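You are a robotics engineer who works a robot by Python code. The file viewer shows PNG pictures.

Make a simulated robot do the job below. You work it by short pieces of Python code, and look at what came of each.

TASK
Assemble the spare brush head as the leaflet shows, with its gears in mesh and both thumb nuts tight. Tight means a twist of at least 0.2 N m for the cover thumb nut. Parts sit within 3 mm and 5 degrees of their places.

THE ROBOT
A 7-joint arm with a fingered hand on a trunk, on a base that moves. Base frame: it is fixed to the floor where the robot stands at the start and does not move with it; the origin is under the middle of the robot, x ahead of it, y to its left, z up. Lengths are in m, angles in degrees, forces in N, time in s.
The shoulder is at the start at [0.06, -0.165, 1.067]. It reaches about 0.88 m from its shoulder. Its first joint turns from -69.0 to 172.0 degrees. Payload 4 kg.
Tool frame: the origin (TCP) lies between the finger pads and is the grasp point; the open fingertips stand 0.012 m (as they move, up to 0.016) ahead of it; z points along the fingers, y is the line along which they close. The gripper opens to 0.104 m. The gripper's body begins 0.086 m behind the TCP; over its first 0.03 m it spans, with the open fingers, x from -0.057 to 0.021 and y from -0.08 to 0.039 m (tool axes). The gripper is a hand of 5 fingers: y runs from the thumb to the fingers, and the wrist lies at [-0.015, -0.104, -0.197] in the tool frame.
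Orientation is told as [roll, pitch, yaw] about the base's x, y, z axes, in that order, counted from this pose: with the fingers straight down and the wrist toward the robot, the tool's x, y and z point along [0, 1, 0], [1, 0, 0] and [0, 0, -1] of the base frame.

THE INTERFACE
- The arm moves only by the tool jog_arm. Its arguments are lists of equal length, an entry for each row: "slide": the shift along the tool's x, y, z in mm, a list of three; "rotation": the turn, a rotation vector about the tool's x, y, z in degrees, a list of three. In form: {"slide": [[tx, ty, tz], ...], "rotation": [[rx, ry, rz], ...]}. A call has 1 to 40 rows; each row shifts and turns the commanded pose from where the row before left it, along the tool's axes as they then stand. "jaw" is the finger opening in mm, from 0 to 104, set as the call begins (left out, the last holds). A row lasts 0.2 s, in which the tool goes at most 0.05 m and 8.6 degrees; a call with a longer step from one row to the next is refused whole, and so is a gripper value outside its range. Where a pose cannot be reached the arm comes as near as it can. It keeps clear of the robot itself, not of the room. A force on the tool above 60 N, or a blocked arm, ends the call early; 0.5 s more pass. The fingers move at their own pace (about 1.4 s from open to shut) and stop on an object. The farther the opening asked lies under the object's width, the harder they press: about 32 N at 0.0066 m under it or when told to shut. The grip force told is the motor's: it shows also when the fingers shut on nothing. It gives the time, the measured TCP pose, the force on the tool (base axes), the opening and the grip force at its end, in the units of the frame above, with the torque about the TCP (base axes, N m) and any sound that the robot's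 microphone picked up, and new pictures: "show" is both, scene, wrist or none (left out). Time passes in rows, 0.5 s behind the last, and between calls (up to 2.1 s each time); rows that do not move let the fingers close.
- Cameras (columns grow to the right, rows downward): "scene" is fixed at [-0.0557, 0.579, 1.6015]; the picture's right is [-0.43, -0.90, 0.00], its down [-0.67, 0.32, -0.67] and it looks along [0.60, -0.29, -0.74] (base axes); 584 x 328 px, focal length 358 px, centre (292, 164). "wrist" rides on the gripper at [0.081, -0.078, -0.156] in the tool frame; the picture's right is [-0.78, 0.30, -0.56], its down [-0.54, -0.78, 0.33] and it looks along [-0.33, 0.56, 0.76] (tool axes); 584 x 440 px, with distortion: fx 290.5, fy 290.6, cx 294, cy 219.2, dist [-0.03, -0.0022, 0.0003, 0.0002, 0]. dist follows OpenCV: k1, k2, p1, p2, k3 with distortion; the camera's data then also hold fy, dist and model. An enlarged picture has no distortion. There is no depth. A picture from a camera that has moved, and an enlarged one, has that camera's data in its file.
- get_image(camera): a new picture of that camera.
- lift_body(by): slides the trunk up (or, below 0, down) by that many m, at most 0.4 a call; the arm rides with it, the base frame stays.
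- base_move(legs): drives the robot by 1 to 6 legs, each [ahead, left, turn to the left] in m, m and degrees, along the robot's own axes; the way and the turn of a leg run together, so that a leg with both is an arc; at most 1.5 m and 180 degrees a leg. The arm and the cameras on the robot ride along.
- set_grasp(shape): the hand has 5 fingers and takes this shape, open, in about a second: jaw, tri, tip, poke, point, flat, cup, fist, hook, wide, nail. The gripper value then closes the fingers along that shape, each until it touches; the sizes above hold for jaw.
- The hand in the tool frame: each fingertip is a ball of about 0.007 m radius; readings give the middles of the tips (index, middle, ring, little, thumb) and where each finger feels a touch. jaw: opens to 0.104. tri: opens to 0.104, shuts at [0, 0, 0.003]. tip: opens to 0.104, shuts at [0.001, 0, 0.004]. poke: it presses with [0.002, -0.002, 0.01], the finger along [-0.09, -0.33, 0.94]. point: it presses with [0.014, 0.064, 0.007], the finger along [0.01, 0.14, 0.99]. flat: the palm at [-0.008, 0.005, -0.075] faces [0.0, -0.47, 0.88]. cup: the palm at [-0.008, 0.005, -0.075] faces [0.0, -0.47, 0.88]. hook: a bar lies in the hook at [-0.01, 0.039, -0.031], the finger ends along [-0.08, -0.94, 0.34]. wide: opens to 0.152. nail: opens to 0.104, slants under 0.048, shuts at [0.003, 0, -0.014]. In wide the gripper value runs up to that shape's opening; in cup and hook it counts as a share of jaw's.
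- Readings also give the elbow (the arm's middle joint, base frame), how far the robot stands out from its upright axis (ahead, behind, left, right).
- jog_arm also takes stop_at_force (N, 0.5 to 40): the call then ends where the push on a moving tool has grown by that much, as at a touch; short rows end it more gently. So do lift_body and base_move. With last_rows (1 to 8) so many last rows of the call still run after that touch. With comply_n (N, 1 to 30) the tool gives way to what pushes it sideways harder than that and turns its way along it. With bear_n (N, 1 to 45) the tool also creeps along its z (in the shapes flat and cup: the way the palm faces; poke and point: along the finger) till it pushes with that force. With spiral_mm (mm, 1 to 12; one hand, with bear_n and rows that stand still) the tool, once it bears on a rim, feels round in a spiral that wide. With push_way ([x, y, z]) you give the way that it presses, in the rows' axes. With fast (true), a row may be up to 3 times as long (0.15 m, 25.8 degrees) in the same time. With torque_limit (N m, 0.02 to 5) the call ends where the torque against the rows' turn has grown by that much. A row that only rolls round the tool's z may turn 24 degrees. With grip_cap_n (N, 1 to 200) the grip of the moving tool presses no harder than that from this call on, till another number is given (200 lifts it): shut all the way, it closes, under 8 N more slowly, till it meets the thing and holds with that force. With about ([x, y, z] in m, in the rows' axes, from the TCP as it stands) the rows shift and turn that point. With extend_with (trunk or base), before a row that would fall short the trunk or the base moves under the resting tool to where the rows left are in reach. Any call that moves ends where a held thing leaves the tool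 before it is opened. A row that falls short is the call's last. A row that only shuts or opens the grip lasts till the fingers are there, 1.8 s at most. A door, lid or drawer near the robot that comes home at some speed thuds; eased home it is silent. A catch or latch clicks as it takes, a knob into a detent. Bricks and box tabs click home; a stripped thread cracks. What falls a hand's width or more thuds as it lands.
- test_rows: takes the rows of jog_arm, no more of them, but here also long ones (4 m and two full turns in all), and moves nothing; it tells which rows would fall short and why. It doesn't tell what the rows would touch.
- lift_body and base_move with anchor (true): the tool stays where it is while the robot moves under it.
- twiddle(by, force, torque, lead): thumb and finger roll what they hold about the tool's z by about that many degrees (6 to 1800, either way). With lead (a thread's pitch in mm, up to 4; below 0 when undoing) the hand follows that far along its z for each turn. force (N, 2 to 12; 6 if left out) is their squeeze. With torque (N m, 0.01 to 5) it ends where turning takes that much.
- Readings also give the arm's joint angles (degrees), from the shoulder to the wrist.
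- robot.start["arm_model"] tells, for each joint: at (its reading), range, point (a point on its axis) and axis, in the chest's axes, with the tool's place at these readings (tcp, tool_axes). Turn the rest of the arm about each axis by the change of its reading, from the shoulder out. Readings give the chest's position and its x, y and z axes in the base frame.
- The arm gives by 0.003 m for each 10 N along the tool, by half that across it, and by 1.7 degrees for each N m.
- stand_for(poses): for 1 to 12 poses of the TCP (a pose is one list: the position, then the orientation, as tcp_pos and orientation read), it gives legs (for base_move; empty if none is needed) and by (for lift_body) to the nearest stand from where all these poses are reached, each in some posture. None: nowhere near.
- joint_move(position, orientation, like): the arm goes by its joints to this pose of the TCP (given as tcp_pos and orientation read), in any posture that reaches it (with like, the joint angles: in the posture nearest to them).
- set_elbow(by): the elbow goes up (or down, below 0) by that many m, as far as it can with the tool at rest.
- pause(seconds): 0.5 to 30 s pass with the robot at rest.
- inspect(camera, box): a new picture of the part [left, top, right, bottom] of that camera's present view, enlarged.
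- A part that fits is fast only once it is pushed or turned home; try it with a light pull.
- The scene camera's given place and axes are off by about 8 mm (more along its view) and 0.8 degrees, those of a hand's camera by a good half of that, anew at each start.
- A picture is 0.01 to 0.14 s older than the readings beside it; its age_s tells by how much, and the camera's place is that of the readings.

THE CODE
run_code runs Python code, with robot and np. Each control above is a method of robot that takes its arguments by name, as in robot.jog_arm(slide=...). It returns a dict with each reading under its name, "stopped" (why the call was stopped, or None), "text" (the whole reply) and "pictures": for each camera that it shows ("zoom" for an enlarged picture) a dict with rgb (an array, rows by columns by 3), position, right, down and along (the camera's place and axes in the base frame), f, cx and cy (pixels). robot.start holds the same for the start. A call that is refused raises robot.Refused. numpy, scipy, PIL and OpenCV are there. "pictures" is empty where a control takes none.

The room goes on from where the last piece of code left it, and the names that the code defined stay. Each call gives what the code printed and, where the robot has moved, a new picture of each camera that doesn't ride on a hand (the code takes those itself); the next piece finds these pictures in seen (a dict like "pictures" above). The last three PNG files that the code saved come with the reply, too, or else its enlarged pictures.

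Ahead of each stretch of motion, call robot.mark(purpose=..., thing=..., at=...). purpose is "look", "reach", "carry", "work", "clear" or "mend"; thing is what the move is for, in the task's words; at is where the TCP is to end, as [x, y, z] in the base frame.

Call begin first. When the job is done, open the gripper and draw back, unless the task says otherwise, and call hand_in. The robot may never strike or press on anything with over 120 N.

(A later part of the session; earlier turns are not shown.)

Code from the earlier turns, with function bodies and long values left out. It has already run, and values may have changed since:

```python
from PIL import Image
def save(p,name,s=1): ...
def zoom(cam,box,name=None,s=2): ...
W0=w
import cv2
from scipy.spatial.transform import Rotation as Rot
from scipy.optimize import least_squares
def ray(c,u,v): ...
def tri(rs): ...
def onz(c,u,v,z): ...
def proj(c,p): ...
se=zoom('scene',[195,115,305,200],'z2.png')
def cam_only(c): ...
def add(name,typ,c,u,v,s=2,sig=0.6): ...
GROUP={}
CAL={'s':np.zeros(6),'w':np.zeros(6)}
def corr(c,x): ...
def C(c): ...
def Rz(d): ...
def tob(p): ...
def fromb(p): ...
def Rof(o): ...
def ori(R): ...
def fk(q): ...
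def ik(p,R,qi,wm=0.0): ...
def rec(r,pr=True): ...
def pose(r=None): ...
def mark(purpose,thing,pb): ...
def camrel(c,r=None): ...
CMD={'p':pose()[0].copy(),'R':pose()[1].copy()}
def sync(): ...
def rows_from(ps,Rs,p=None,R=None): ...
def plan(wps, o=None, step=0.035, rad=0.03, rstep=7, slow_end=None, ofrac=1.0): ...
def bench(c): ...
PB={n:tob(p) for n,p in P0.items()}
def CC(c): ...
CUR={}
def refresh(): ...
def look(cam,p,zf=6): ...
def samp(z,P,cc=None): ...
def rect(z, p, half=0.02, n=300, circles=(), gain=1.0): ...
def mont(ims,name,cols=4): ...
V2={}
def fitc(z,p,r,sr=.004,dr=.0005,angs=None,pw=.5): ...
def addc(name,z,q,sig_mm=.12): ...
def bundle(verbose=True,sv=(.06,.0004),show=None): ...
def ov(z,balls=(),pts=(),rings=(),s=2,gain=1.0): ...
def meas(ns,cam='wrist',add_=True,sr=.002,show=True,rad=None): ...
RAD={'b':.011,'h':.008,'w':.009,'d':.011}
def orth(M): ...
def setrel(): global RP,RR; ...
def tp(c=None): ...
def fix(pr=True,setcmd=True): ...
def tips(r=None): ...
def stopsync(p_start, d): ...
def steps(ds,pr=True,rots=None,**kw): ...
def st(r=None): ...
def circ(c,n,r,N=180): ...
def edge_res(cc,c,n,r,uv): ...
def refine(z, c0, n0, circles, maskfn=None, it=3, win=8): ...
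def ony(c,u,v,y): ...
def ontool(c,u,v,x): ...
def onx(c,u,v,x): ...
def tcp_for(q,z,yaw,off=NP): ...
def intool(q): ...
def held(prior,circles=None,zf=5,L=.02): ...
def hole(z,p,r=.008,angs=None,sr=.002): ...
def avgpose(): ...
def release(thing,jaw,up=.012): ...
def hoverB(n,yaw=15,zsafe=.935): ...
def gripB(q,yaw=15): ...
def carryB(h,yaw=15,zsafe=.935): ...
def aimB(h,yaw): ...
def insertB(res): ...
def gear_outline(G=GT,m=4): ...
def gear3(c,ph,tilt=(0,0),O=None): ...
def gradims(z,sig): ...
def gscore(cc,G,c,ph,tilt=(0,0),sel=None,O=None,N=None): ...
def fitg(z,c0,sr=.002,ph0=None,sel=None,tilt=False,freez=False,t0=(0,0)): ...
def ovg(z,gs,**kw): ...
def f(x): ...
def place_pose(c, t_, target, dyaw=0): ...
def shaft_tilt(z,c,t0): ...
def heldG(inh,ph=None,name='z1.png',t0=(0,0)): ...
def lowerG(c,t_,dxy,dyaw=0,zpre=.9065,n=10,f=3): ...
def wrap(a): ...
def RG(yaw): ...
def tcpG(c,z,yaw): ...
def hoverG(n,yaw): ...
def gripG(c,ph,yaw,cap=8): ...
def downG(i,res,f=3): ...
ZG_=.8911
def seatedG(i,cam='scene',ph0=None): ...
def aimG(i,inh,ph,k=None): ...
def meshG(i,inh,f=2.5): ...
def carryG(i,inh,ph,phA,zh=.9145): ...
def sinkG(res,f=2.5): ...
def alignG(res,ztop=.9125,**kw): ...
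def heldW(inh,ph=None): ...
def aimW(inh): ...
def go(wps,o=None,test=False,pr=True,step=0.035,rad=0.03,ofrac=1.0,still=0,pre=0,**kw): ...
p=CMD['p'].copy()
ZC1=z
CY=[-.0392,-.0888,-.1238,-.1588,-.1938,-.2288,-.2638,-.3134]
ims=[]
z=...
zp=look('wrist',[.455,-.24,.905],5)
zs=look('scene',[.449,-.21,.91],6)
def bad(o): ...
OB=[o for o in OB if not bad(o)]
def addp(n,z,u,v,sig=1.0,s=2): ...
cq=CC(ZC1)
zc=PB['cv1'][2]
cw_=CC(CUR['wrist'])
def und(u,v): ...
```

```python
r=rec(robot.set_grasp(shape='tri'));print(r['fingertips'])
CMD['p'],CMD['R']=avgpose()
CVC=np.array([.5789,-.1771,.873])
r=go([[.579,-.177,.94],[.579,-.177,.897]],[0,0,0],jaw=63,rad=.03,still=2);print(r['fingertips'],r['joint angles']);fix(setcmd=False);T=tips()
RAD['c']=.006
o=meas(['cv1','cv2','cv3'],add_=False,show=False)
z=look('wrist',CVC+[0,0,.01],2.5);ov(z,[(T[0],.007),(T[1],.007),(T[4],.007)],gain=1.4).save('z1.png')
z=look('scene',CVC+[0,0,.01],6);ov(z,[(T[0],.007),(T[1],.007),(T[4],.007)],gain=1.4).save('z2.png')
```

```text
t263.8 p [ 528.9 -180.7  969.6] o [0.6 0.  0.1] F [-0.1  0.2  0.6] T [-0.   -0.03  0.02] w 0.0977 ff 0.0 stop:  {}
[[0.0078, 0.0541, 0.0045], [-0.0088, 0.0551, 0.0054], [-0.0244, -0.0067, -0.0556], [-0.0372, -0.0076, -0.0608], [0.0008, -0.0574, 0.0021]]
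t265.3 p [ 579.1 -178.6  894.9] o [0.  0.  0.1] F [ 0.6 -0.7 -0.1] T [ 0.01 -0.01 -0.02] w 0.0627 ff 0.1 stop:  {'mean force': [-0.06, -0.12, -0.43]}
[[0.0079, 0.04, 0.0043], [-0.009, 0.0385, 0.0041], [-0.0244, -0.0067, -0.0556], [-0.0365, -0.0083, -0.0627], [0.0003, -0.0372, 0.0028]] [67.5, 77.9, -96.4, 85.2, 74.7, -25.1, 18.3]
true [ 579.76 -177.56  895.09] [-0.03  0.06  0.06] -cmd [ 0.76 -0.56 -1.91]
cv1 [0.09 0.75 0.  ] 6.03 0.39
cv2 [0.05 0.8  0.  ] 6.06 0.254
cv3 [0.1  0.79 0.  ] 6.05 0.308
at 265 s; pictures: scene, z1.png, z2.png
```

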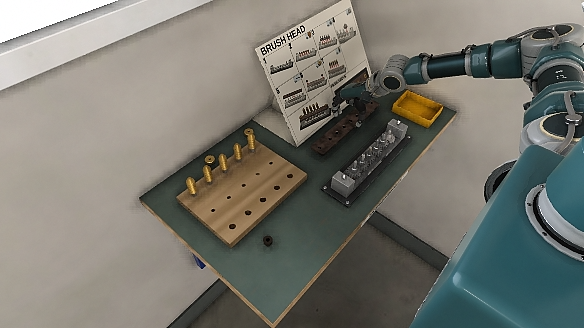

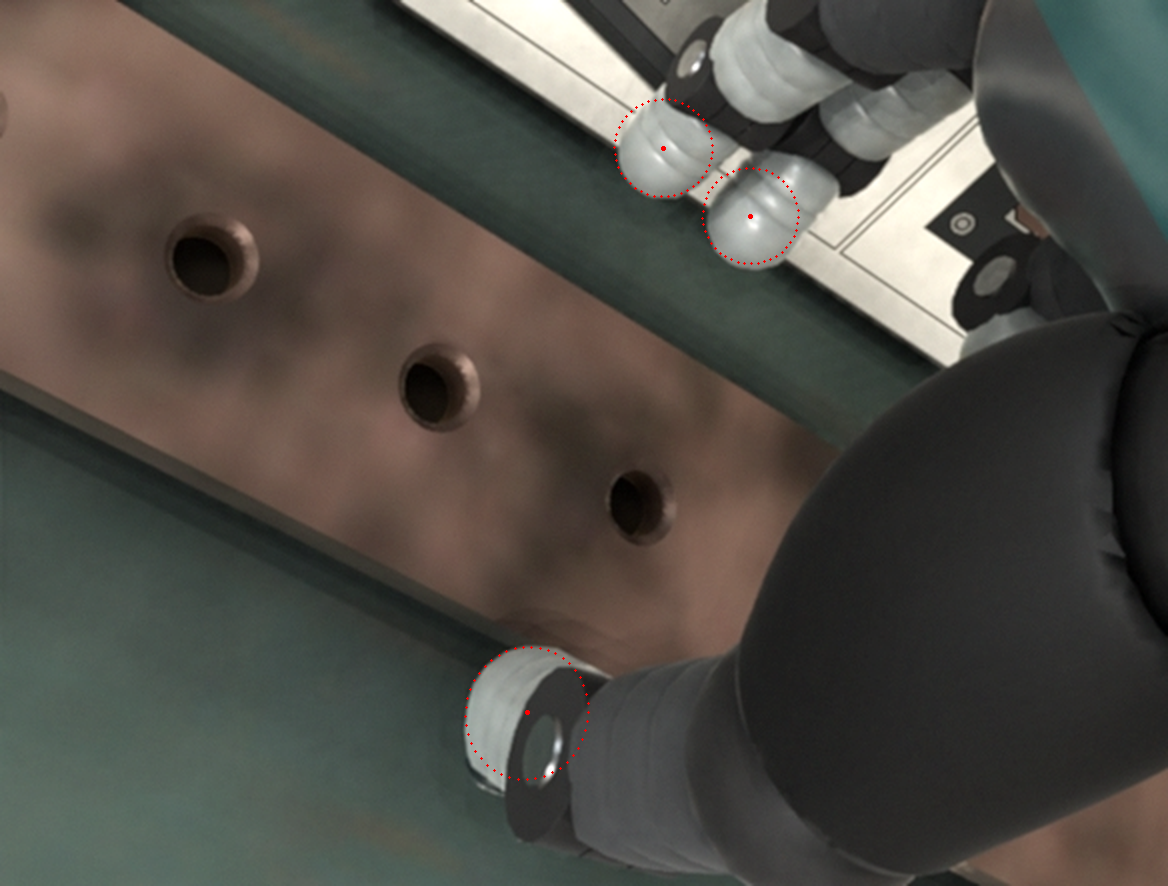

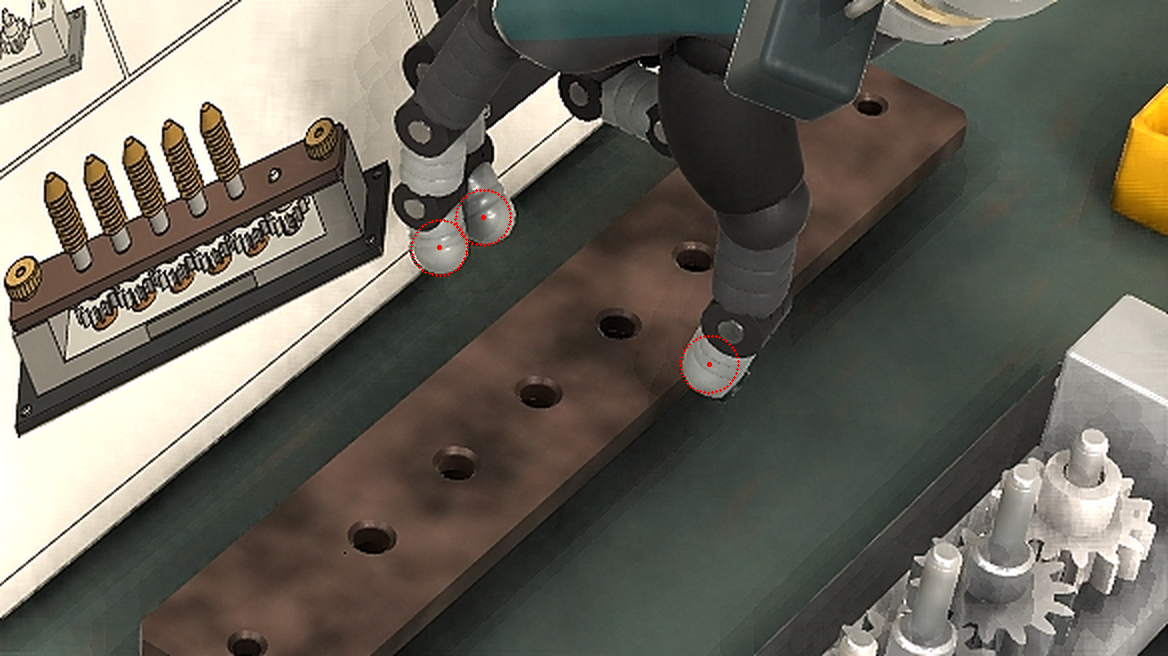

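```python
CMD['p'],CMD['R']=tp()
go([[.579,-.1763,.872]],[0,0,0]);fix(setcmd=False)
r=steps([[0,0,0]]*4,jaw=0,grip_cap_n=14);print(r['fingertips']);fix(setcmd=False)
o=meas(['cv1','cv2','cv3'],add_=False,show=False);CIN={n:intool(q)/1000 for n,q in o.items()};print(CIN)
o=meas(['cv0','cv1','cv2'],cam='scene',add_=False,show=False,rad={'c':.006})
mark('carry','cover',[.449,-.107,.91])
r=steps([[0,0,d] for d in(.002,.004,.006,.004)]+[[0,0,0]]*2);fix(setcmd=False);T=tips()
dz=tp()[0]-[.579,-.1763,.872];rg=[(PB['cv%d'%i]+[0,0,.016],.006) for i in range(8)]
z=look('wrist',CVC+[0,.04,.016],2);ov(z,rings=rg,gain=1.4).save('z1.png')
z=look('scene',CVC+[0,0,.016],4);ov(z,rings=rg,gain=1.4).save('z2.png')
```

```text
t266.4 p [ 578.6 -176.6  873.4] o [ 0.  -0.1  0.1] F [ 0.5  0.3 -0.6] T [-0.03  0.    0.02] w 0.065 ff 0.1 stop:  {}
true [ 578.09 -177.75  873.4 ] [-0.1   0.05  0.12] -cmd [-0.91 -1.45  1.4 ]
t268.6 p [ 579.6 -176.   872.9] o [ 0.1  0.  -0. ] F [ 2.3 -0.3 -0.3] T [-0.03 -0.05 -0.02] w 0.0426 ff 13.7 stop:  {'mean force': [1.1, -0.05, -0.17], 'touch': [[0.0091, 0.0228, 0.0044], [-0.009, 0.0227, 0.004], None, None, [-0.0006, -0.0259, 0.0037]]}
[[0.0096, 0.0283, 0.0048], [-0.009, 0.0276, 0.0041], [-0.0248, -0.0059, -0.0631], [-0.0363, -0.0067, -0.0687], [0.0001, -0.0299, 0.0025]]
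true [ 578.63 -178.04  873.18] [-0.12  0.01  0.1 ] -cmd [-0.37 -1.74  1.18]
cv1 [-0.74 -1.58  0.  ] 6.01 0.382
cv2 [-0.76 -1.4   0.  ] 6.04 0.273
cv3 [-0.67 -1.24  0.  ] 6.03 0.314
{'cv1': array([ 0.0867, -0.0004, -0.    ]), 'cv2': array([ 0.0519, -0.0004,  0.0001]), 'cv3': array([ 0.0171, -0.0004,  0.0001])}
cv0 [-0.99 -0.68  0.  ] 5.94 0.125
cv1 [0.03 0.07 0.  ] 6.02 0.29
cv2 [-0.05  0.07  0.  ] 6.02 0.215
t269.9 p [ 578.4 -178.3  891.3] o [-0.2  0.   0.1] F [-0.2  0.7 -9. ] T [-0.01  0.   -0.02] w 0.0415 ff 14.4 stop:  {'mean force': [-0.46, -0.02, -8.34], 'touch': [[0.0088, 0.0225, 0.0043], [-0.0081, 0.0228, 0.0039], None, None, [-0.0003, -0.0244, 0.0032]]}
true [ 579.73 -177.23  890.74] [-0.06 -0.02  0.21] -cmd [ 0.73 -0.93  2.74]
at 270 s; pictures: scene, z1.png, z2.png
```

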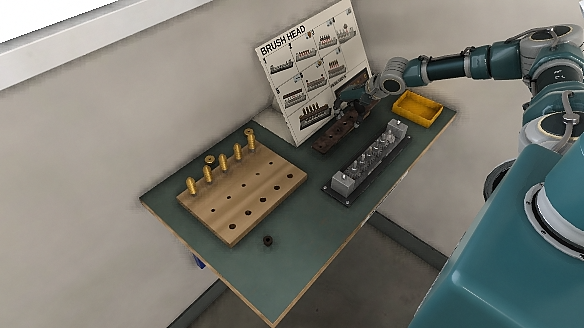

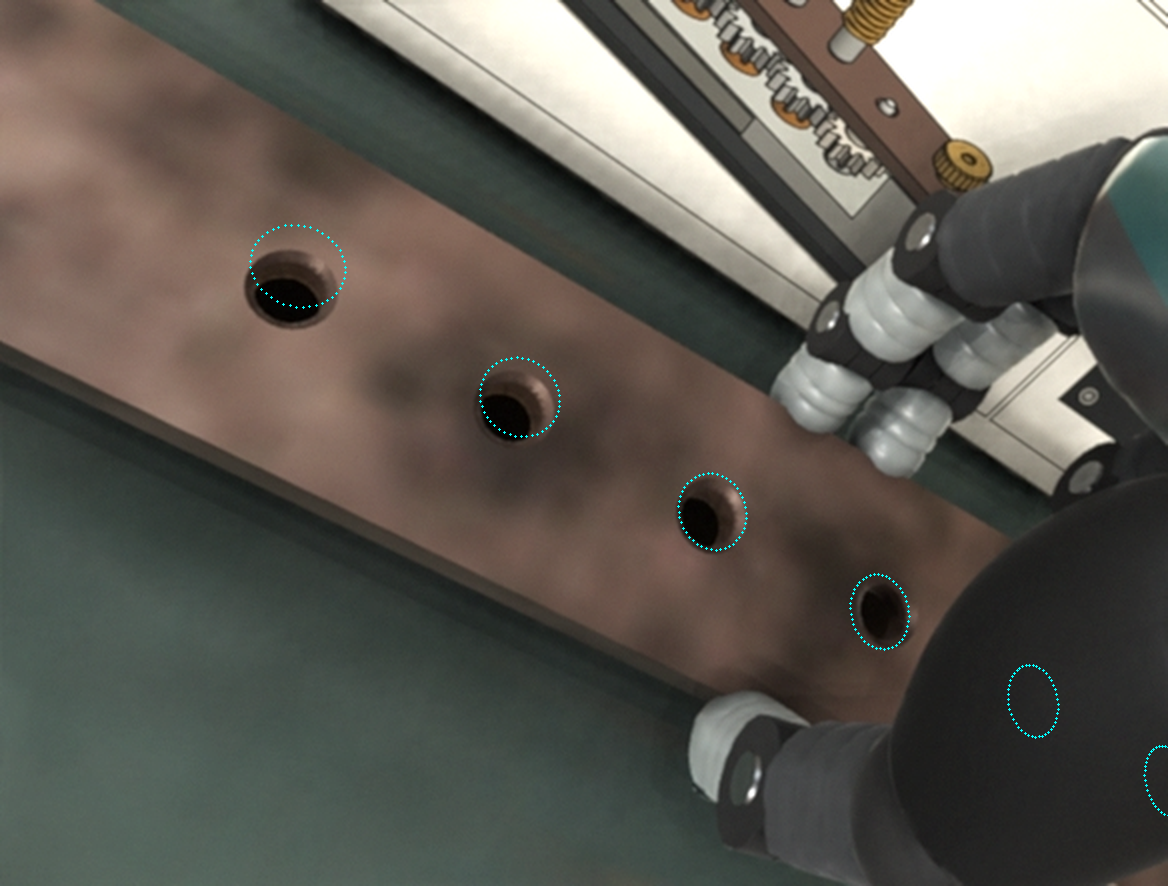

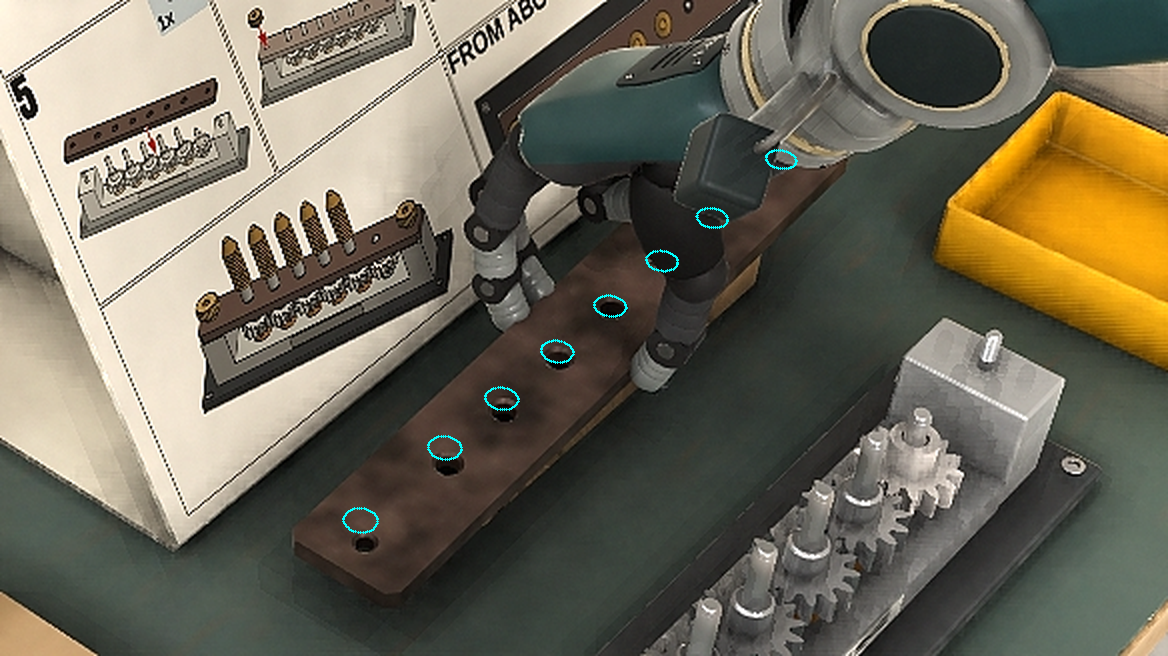

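```python
def fitcR(z,p,R,r,sr=.003,dr=.0001,angs=None):
    c=CC(z);z2=dict(z);z2['view']='none';z2['typ']='n';CAL['n']=np.zeros(6)
    z2['position']=R.T@(c['position']-p)
    for k in('right','down','along'):z2[k]=R.T@c[k]
    q,r_,s_=fitc(z2,np.zeros(3),r,sr=sr,dr=dr,angs=angs);return p+R@q,s_
HY=np.array([.1369,.0874,.0524,.0175,-.0175,-.0524,-.0874,-.1369]);HR=[.0048]+[.006]*6+[.0048]
def coverpose(c0,R0_,wr=(1,2,3),sc=(0,1,2,3),sr=.003,zsig=.001,thr=.17,iters=2):
    Z=[(i,look('wrist',c0+R0_@[0,HY[i],0],4)) for i in wr];Zs=[(i,look('scene',c0+R0_@[0,HY[i],0],6)) for i in sc];c,R=c0.copy(),R0_.copy()
    for it in range(iters):
        ob=[]
        for i,z in Z+Zs:
            q,s_=fitcR(z,c+R@[0,HY[i],0],R,HR[i],sr=sr if it==0 else .001)
            if s_>thr or it==0:ob.append((i,z,CC(z),proj(CC(z),q),s_))
        def un(x):return x[:3],Rot.from_rotvec([x[3],0,x[4]]).as_matrix()@R0_
        def f(x):
            cc_,RR_=un(x);e=[]
            for i,z,cm,uv,s_ in ob:
                P=cc_+RR_@[0,HY[i],0]+(x[5:8] if z['typ']=='w' else 0);e.append((proj(cm,P)-uv)*np.linalg.norm(P-cm['position'])/cm['f']/.0002)
            return np.concatenate(e+[x[5:8]/.0007,[(x[2]-c0[2])/zsig]])
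        s=least_squares(f,np.r_[c,0,0,0,0,0],x_scale=.001,loss='cauchy');c,R=un(s.x)
    a_=R[:,1];print('cover',np.round(c*1000,2),'left end up by deg',round(np.degrees(np.arcsin(a_[2])),2),'yaw',round(np.degrees(np.arctan2(-a_[0],a_[1])),2),'wshift',np.round(s.x[5:8]*1000,2),[(i,z['typ'],round(s_,2)) for i,z,_,_,s_ in ob],np.round(s.fun,1))
    return c,R,s.x[5:8]
def cover_rings(c,R):return np.concatenate([circ(c+R@[0,HY[i],0],R[:,2],HR[i],24) for i in range(8)])
c0=np.array([.5789,-.1771,.8895]);Rc=Rot.from_euler('x',-4,degrees=True).as_matrix()
cv,Rv,ws=coverpose(c0,Rc,sr=.004,iters=3)
ov(z,pts=cover_rings(cv,Rv),gain=1.4).save('z2.png')
print(Rv)
```

```text
cover [ 577.79 -176.94  887.88] left end up by deg -3.28 yaw 0.79 wshift [ 1.33 -0.89  0.37] [(1, 'w', np.float64(0.4)), (2, 'w', np.float64(0.25)), (3, 'w', np.float64(0.31)), (0, 's', np.float64(0.24)), (1, 's', np.float64(0.3)), (2, 's', np.float64(0.23)), (3, 's', np.float64(0.28))] [ 0.  -0.1  0.   0.1 -0.3  0.  -0.   0.  -0.2 -0.1  0.8  0.1 -0.3 -0.5  1.9 -1.3  0.5 -1.6]
[[ 0.9999 -0.0138 -0.0009]
 [ 0.0139  0.9983  0.0571]
 [ 0.0001 -0.0571  0.9984]]
at 270 s; pictures: z2.png
```

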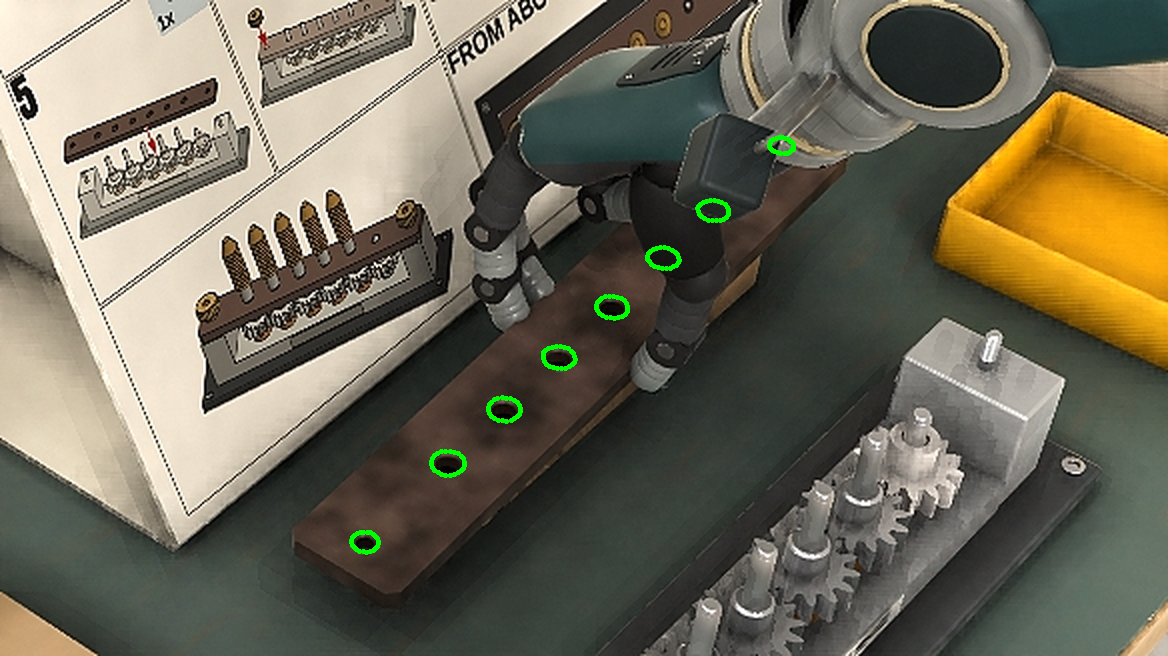

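```python
za=look('wrist',cv+[0,.03,0],2.5)
r=rec(robot.pause(seconds=1.0));print(r['fingertips']);fix(setcmd=False)
zb=look('wrist',cv+[0,.03,0],2.5)
cv2_,Rv2,ws=coverpose(cv,Rv,sr=.003);print(intool(cv2_+ws))
mont([Image.fromarray(za['rgb']),Image.fromarray(zb['rgb']),Image.fromarray(np.clip(128+(zb['rgb'].astype(int)-za['rgb'])*3,0,255).astype(np.uint8))],'m.png',2)
```

```text
t270.9 p [ 578.5 -178.5  890.8] o [-0.2  0.1  0.1] F [ 0.5  0.1 -9.3] T [ 0.   -0.04 -0.01] w 0.0414 ff 13.6 stop:  {'mean force': [0.14, -0.3, -8.53], 'touch': [[0.0088, 0.0232, 0.0039], [-0.0083, 0.0215, 0.0042], None, None, [0.0022, -0.0254, 0.0034]]}
[[0.0086, 0.0265, 0.0043], [-0.0082, 0.0271, 0.0035], [-0.0257, -0.0043, -0.0665], [-0.0375, -0.0051, -0.0708], [0.0015, -0.03, 0.0028]]
true [ 579.77 -177.44  890.31] [-0.06  0.    0.18] -cmd [ 0.77 -1.14  2.31]
cover [ 577.28 -176.25  887.25] left end up by deg -3.09 yaw -1.89 wshift [ 1.69 -1.11  0.28] [(3, 'w', np.float64(0.3)), (1, 's', np.float64(0.29)), (2, 's', np.float64(0.23)), (3, 's', np.float64(0.28))] [-0.2  0.  -0.1  0.2  0.1 -0.3  0.  -0.2  2.4 -1.6  0.4 -0.6]
[ 0.09 -0.8   2.78]
at 271 s; pictures: scene, m.png
```

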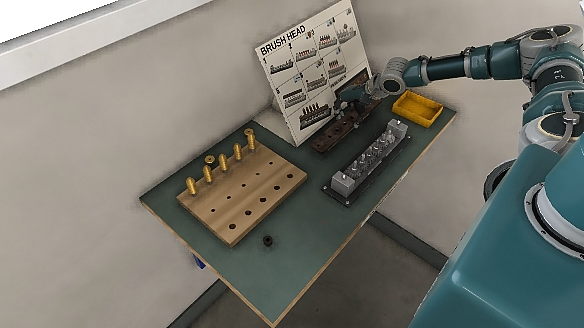

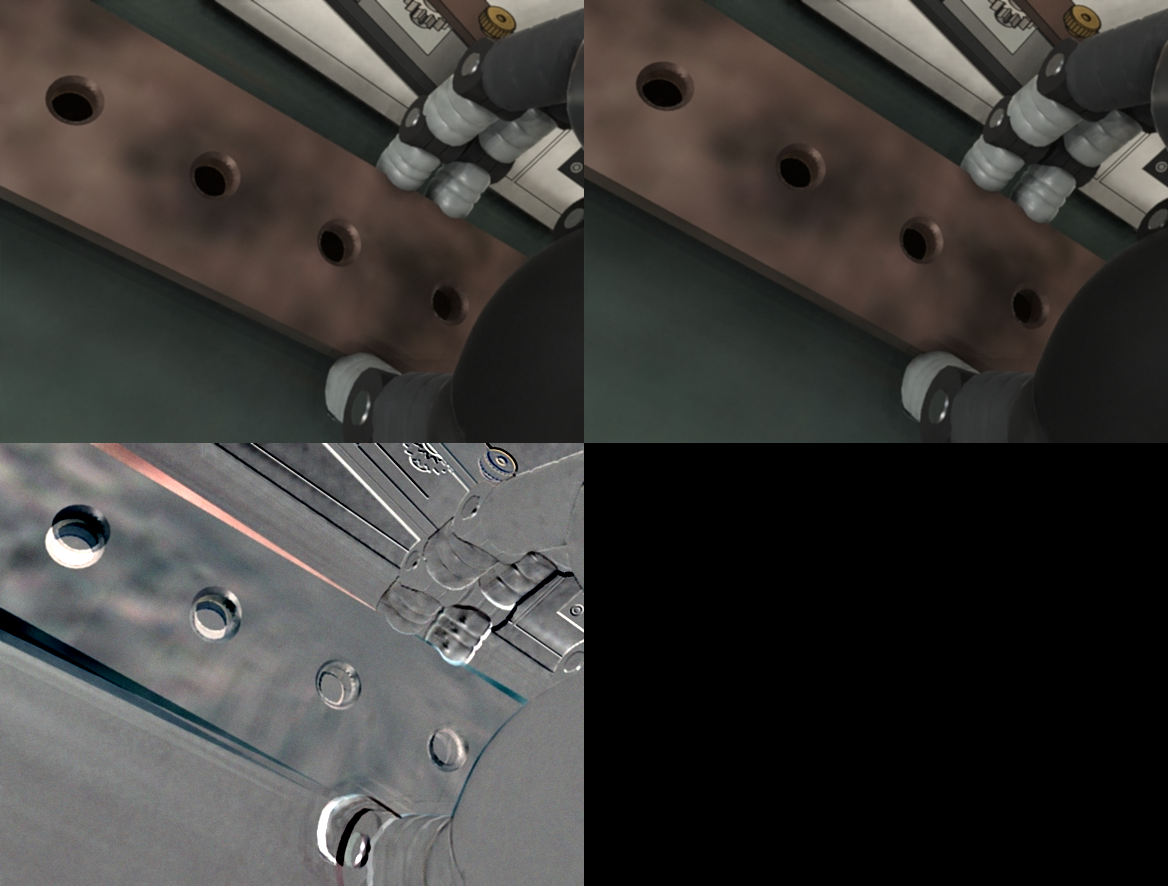

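```python
def coverwrist(c,R,wr=(1,2,3)):
    return coverpose(c,R,sr=.005,iters=3)
cv,Rv,ws=coverwrist(cv2_,Rv2)
r=rec(robot.pause(seconds=1.0));print(r['fingertips']);fix(setcmd=False)
cv,Rv,ws=coverwrist(cv,Rv);print(intool(cv+ws))
z=look('scene',cv,4);ov(z,pts=cover_rings(cv,Rv),gain=1.4).save('z2.png')
zc_=look('wrist',tp()[0],4);ov(zc_,gain=1.5).save('z1.png')
```

```text
cover [ 577.18 -176.26  887.14] left end up by deg -2.98 yaw -1.92 wshift [ 1.83 -0.02  0.11] [(1, 'w', np.float64(0.19)), (0, 's', np.float64(0.26)), (1, 's', np.float64(0.31)), (2, 's', np.float64(0.24)), (3, 's', np.float64(0.27))] [-0.1  0.1 -0.   0.1 -0.2 -0.1  0.5 -0.2 -0.2  0.1  2.6 -0.   0.2 -0.1]
t271.9 p [ 578.5 -178.4  890.8] o [-0.1  0.   0.1] F [ 0.3 -0.1 -8.8] T [-0.   -0.01  0.  ] w 0.041 ff 14.2 stop:  {'mean force': [0.12, 0.09, -8.7], 'touch': [[0.0091, 0.023, 0.0036], [-0.0089, 0.023, 0.0046], None, None, [-0.0003, -0.0246, 0.0025]]}
[[0.0086, 0.0265, 0.0043], [-0.0082, 0.0271, 0.0035], [-0.0257, -0.0043, -0.0665], [-0.0375, -0.0051, -0.0708], [-0.0002, -0.0294, 0.0029]]
true [ 579.77 -177.48  890.3 ] [-0.05 -0.    0.2 ] -cmd [ 0.77 -1.18  2.3 ]
cover [ 577.74 -178.14  886.29] left end up by deg -2.9 yaw 0.53 wshift [ 1.45 -0.2   0.11] [(1, 'w', np.float64(0.39)), (0, 's', np.float64(0.22)), (1, 's', np.float64(0.3)), (2, 's', np.float64(0.22)), (3, 's', np.float64(0.28))] [-0.1  0.1 -0.1  0.1  0.1 -0.2 -0.1 -0.1  0.1 -0.1  2.1 -0.3  0.2 -0.8]
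[-0.86 -0.58  3.9 ]
at 272 s; pictures: scene, z2.png, z1.png
```

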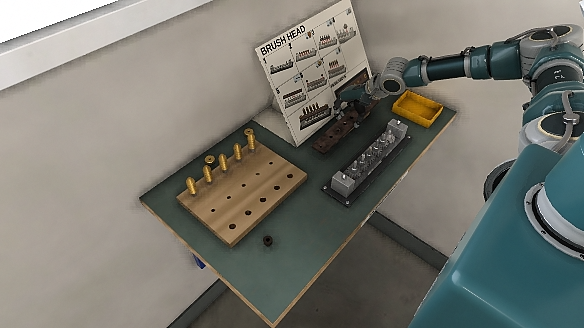

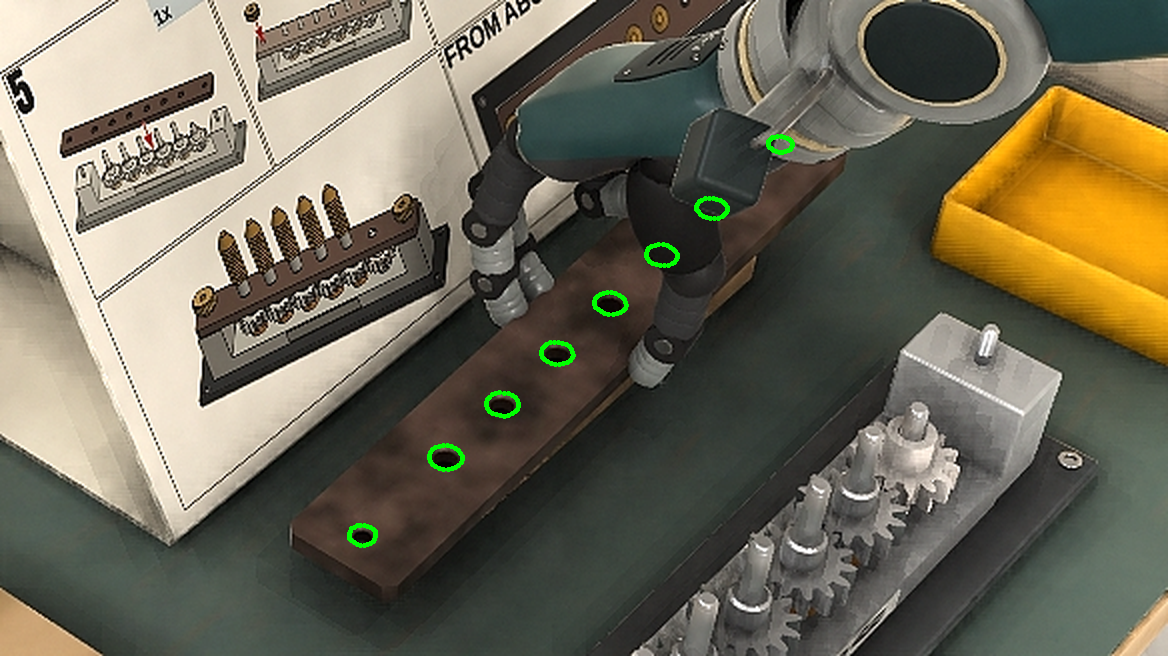

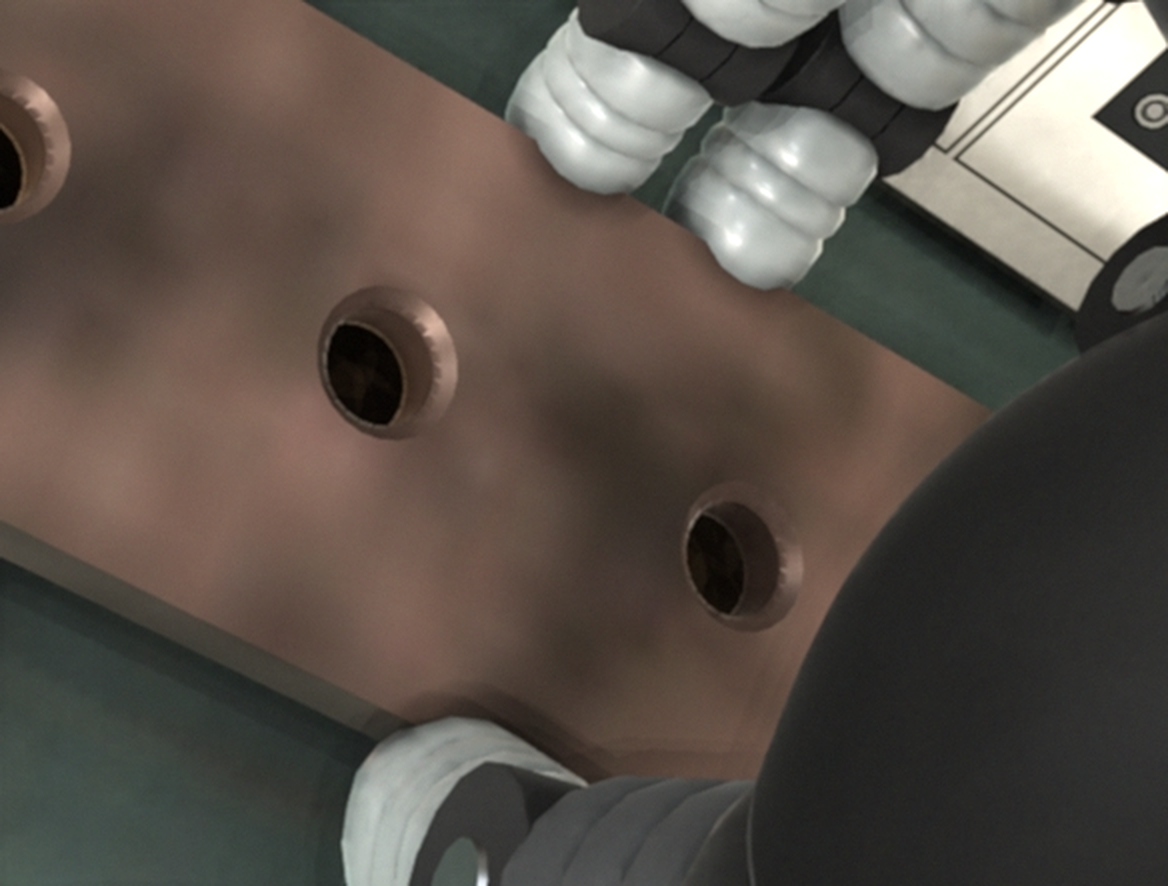

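```python
print('block corner',onz(CC(z),755/2,258/2,.8646)*1000,onz(CC(z),535/2,462/2,.8646)*1000)
mark('mend','cover',[.579,-.177,.869])
CMD['p'],CMD['R']=avgpose()
r=steps([[0,0,-.004],[0,0,-.004]]+[[0,0,-.002]]*2+[[0,0,-.001]]*8,stop_at_force=7)
r=rec(robot.jog_arm(slide=[[0,0,0]]*2,rotation=[[0,0,0]]*2,jaw=55));fix(setcmd=False)
cv,Rv,ws=coverpose(np.array([.5785,-.1775,.873]),np.eye(3),sr=.004,zsig=.0002,iters=3);print(intool(cv+ws))
z=look('scene',cv,4);ov(z,pts=cover_rings(cv,Rv),gain=1.4).save('z2.png')
```

```text
block corner [ 563.0605 -280.7252  864.6   ] [ 560.1661 -126.5129  864.6   ]
t274.8 p [ 578.5 -177.7  875.4] o [-0.1  0.   0.1] F [ 0.5  0.1 -6. ] T [-0.02 -0.06  0.  ] w 0.041 ff 13.5 stop: stopped in row 12: the force on the tool changed by as much as was asked; the commanded po {'touch': [[0.0085, 0.0215, 0.0045], [-0.0088, 0.0223, 0.0028], None, None, [0.0002, -0.0266, 0.0032]]}
t276.5 p [ 579.2 -175.6  874.8] o [-0.1  0.   0.1] F [-0.1  0.1 -0.3] T [-0.   -0.01  0.01] w 0.055 ff 0.2 stop:  {'mean force': [0.22, -0.14, -1.09]}
true [ 579.16 -175.29  874.98] [-0.04 -0.    0.05] -cmd [ 0.03  2.66 -0.59]
cover [ 577.01 -177.41  872.98] left end up by deg 0.04 yaw 0.37 wshift [ 0.8   0.06 -0.03] [(1, 'w', np.float64(0.38)), (2, 'w', np.float64(0.26)), (3, 'w', np.float64(0.3)), (0, 's', np.float64(0.26)), (1, 's', np.float64(0.29)), (2, 's', np.float64(0.23)), (3, 's', np.float64(0.26))] [-0.4  0.2  0.1  0.   0.2 -0.1 -0.3  0.  -0.  -0.3  0.2  0.1 -0.1  0.1  1.1  0.1 -0.  -0.1]
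[-2.06 -1.35  2.03]
at 277 s; pictures: scene, z2.png
```

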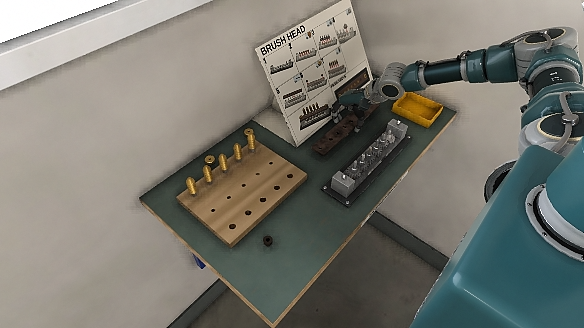

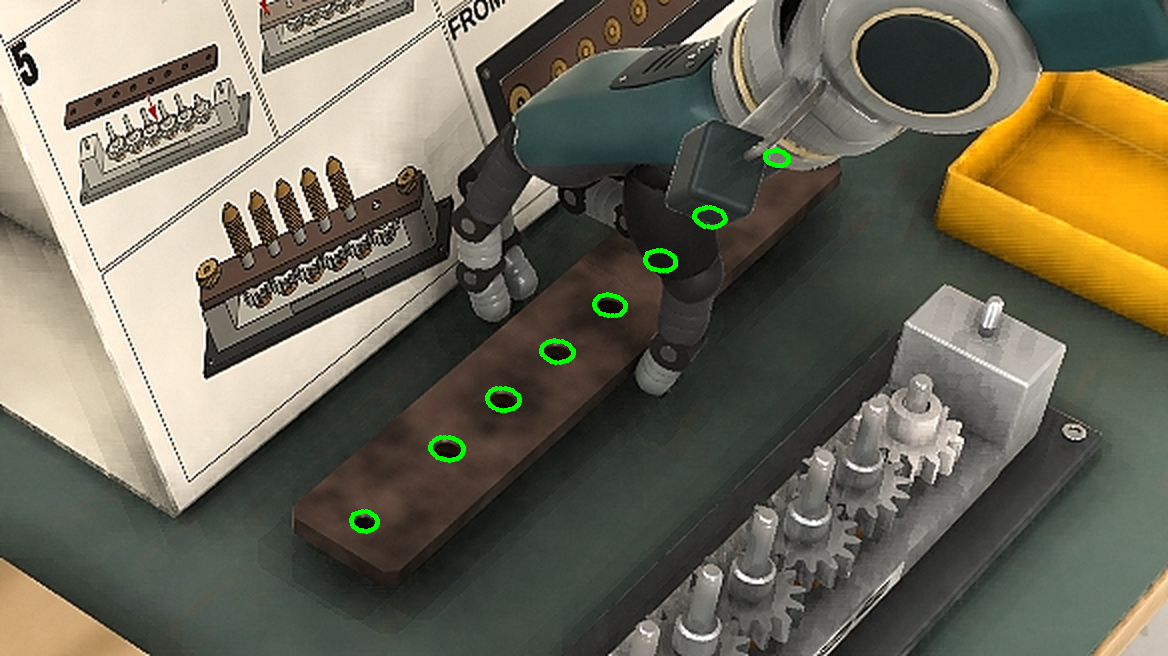

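```python
CMD['p'],CMD['R']=tp();cw=cv+ws
go([[cw[0]+.0006,cw[1]+.001,.8688]],[0,0,.4],pr=False)
r=steps([[0,0,0]]*4,jaw=0,grip_cap_n=200);print(r['fingertips']);fix(setcmd=False)
cv,Rv,ws=coverpose(cv,np.eye(3),sr=.003,zsig=.0005,iters=2);print(intool(cv+ws))
mark('carry','cover',[.449,-.107,.907])
r=steps([[0,0,d] for d in(.002,.004,.005,.004,.002)]+[[0,0,0]]*2);print(r['fingertips']);fix(setcmd=False)
cv,Rv,ws=coverpose(cv+[0,0,.016],np.eye(3),sr=.005,zsig=.0007,iters=3);print(intool(cv+ws))
z=look('scene',cv,4);ov(z,pts=cover_rings(cv,Rv),gain=1.4).save('z2.png')
zc_=look('wrist',tp()[0],4);ov(zc_,gain=1.5).save('z1.png')
```

```text
t279.2 p [ 580.2 -177.4  865.6] o [-0.2  0.2  0.1] F [ 5.4 -0.8  0.1] T [-0.03  0.07 -0.05] w 0.025 ff 31.6 stop:  {'mean force': [1.72, -0.27, -0.4], 'touch': [[0.0102, 0.0273, -0.0236], [-0.0081, 0.0137, 0.0024], None, None, [-0.0002, -0.0165, -0.002]]}
[[0.01, 0.0182, 0.0013], [-0.008, 0.0182, 0.0019], [-0.0246, -0.0057, -0.0642], [-0.0364, -0.0054, -0.0699], [0.0001, -0.018, 0.0012]]
true [ 580.6  -177.42  866.9 ] [-0.19  0.14  0.13] -cmd [ 2.19 -1.07 -1.9 ]
cover [ 577.4  -176.38  872.98] left end up by deg -0.01 yaw 0.01 wshift [ 0. -0.  0.] [(1, 'w', np.float64(0.27))] [-0.  0.  0. -0.  0.  0.]
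[ 1.02 -3.21 -6.08]
t280.9 p [ 577.4 -178.1  882. ] o [-0.1  0.2  0.1] F [-0.5 -0.7 -8.9] T [-0.01  0.1   0.01] w 0.0132 ff 32.2 stop:  {'mean force': [-0.01, -0.12, -8.67], 'touch': [[0.0064, 0.0074, 0.0007], [-0.0049, 0.0091, 0.0027], [-0.0276, 0.0243, -0.0331], None, [0.0003, -0.0015, 0.0012]]}
[[0.0076, 0.0102, 0.0023], [-0.0058, 0.0127, 0.0028], [-0.0251, -0.0045, -0.0657], [-0.0371, -0.0059, -0.0697], [-0.0005, -0.0052, -0.001]]
true [ 576.91 -178.19  881.93] [-0.08  0.3   0.16] -cmd [-1.5  -1.84 -3.87]
cover [ 575.79 -179.19  888.98] left end up by deg 0.0 yaw -0.0 wshift [0. 0. 0.] [] [ 0.  0.  0. -0.]
[-1.   -1.17 -7.04]
at 281 s; pictures: scene, z2.png, z1.png
```

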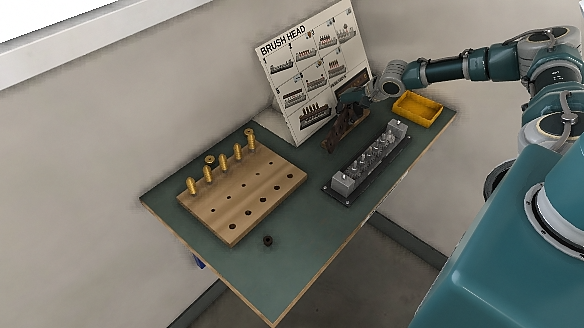

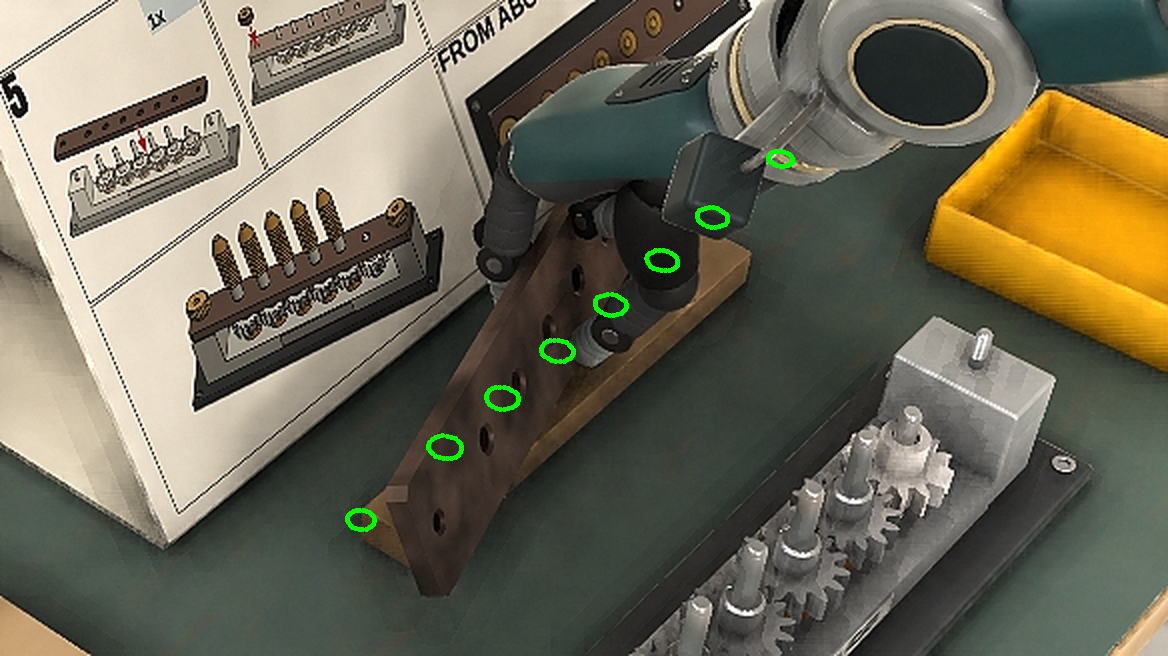

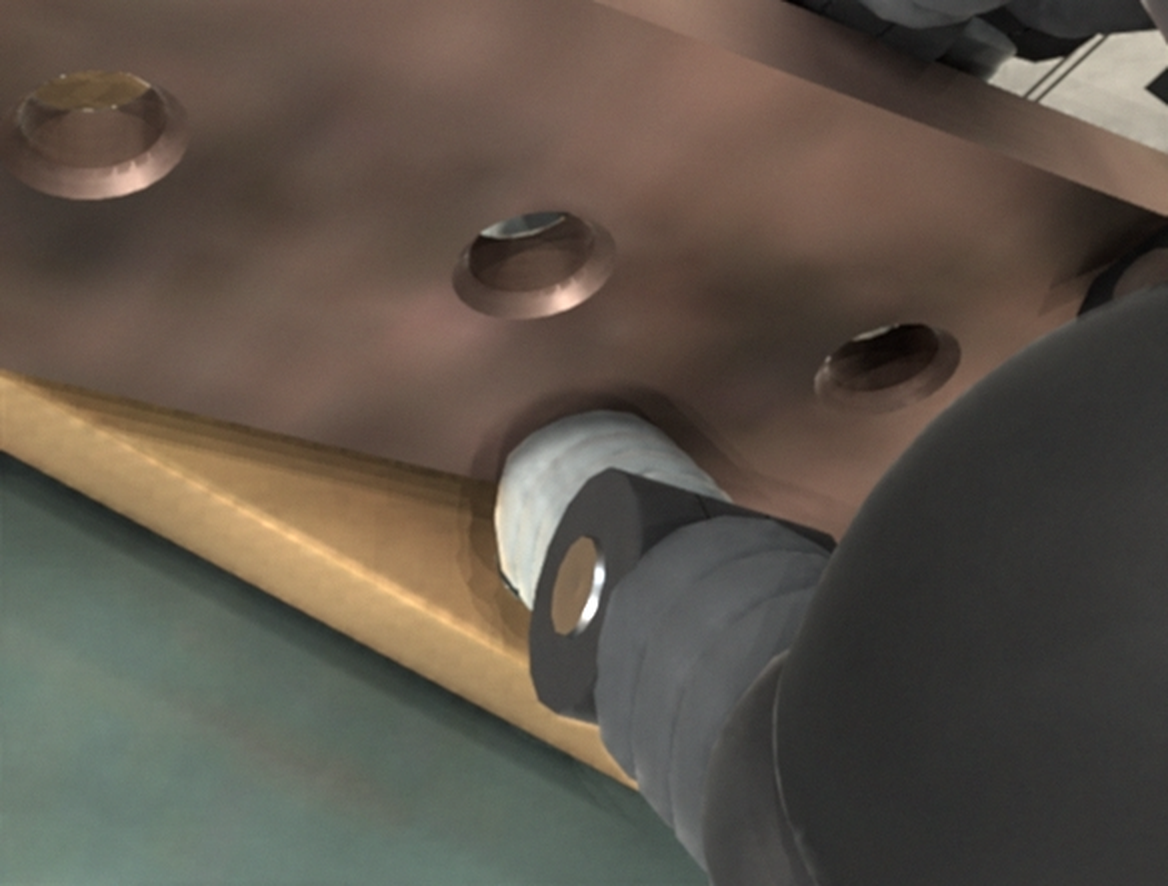

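```python
zs_=z
obs=[(CC(zs_),i,np.array(uv)/2) for i,uv in enumerate([(439,521),(487,438),(519,381),(550,327),(577,278)])]+[(CC(zc_),i,np.array(uv)/2) for i,uv in zip((2,3,4),[(95,136),(534,264),(888,367)])]
def f(x):
    a_=np.array([x[3],1,x[4]]);a_/=np.linalg.norm(a_)
    return np.concatenate([(proj(cm,x[:3]+a_*HY[i])-uv)*np.linalg.norm(x[:3]-cm['position'])/cm['f']*1000 for cm,i,uv in obs])
s=least_squares(f,[.585,-.177,.895,0,0],x_scale=[.001]*3+[.01]*2);x=s.x;cv=x[:3];a_=np.array([x[3],1,x[4]]);a_/=np.linalg.norm(a_);print(cv*1000,a_,np.round(s.fun,1))
def Rcov(th):
    e0=np.cross(a_,[0,0,1]);e0/=np.linalg.norm(e0);n0=np.cross(e0,a_);ex=e0*np.cos(th)+n0*np.sin(th);return np.stack([ex,a_,np.cross(ex,a_)],1)
cm=CC(zc_)
def g(th):
    R=Rcov(th[0]);out=[]
    for (u,v),xx in(((10,372),-.024),((480,477),-.024),((600,2),.024),((1160,212),.024)):
        o,d=ray(cm,u/2,v/2);P=o+d*((cv-o)@R[:,2])/(d@R[:,2]);out.append(((P-cv)@R[:,0]-xx)*1000)
    return out
s=least_squares(g,[1.1]);print(np.degrees(s.x),s.fun);Rv=Rcov(s.x[0])
def box(c,R,n=25):
    P=[]
    for xx in(-.024,.024):
        for zz in(0,-.0084):P+=[c+R@[xx,y,zz] for y in np.linspace(-.148,.148,n)]
    return np.array(P)
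for y in(-.148,-.1,0,.1,.148):print(y,'low edge',np.round((cv+Rv@[-.024,y,-.0084])*1000,1),'high',np.round((cv+Rv@[.024,y,-.0084])*1000,1))
for u,v in[(750,252),(750,278),(365,540),(365,522),(388,487),(530,465),(412,560)]:print((u,v),onz(CC(zs_),u/2,v/2,.8646)*1000)
ov(zs_,pts=np.r_[box(cv,Rv),cover_rings(cv,Rv)],gain=1.4).save('z2.png');ov(zc_,pts=np.r_[box(cv,Rv,150),cover_rings(cv,Rv)],gain=1.4).save('z1.png')
z5=look('scene',[.58,-.12,.87],6);save(z5,'z3.png',2)
```

```text
[ 585.3967 -178.5317  895.9687] [-0.2821  0.9575  0.0592] [ 0.2  0.   0.2 -0.   0.2  0.5 -0.   0.8  0.9 -0.   0.4 -0.8  0.2 -0.5  0.1 -0.3]
[63.7131] [-0.8358 -0.2388 -0.9983 -0.9066]
-0.148 low edge [ 623.8 -319.7  862. ] high [ 644.9 -316.1  905. ]
-0.1 low edge [ 610.2 -273.7  864.9] high [ 631.3 -270.2  907.8]
0 low edge [ 582.  -178.   870.8] high [ 603.1 -174.4  913.7]
0.1 low edge [553.8 -82.2 876.7] high [574.9 -78.7 919.7]
0.148 low edge [540.2 -36.3 879.5] high [561.4 -32.7 922.5]
(750, 252) [ 566.0289 -286.343   864.6   ]
(750, 278) [ 557.2728 -272.793   864.6   ]
(365, 540) [581.9485 -55.3761 864.6   ]
(365, 522) [587.607  -62.6332 864.6   ]
(388, 487) [592.4573 -82.6734 864.6   ]
(530, 465) [ 560.0898 -127.2969  864.6   ]
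(412, 560) [563.0693 -58.7431 864.6   ]
at 281 s; pictures: z2.png, z1.png, z3.png
```

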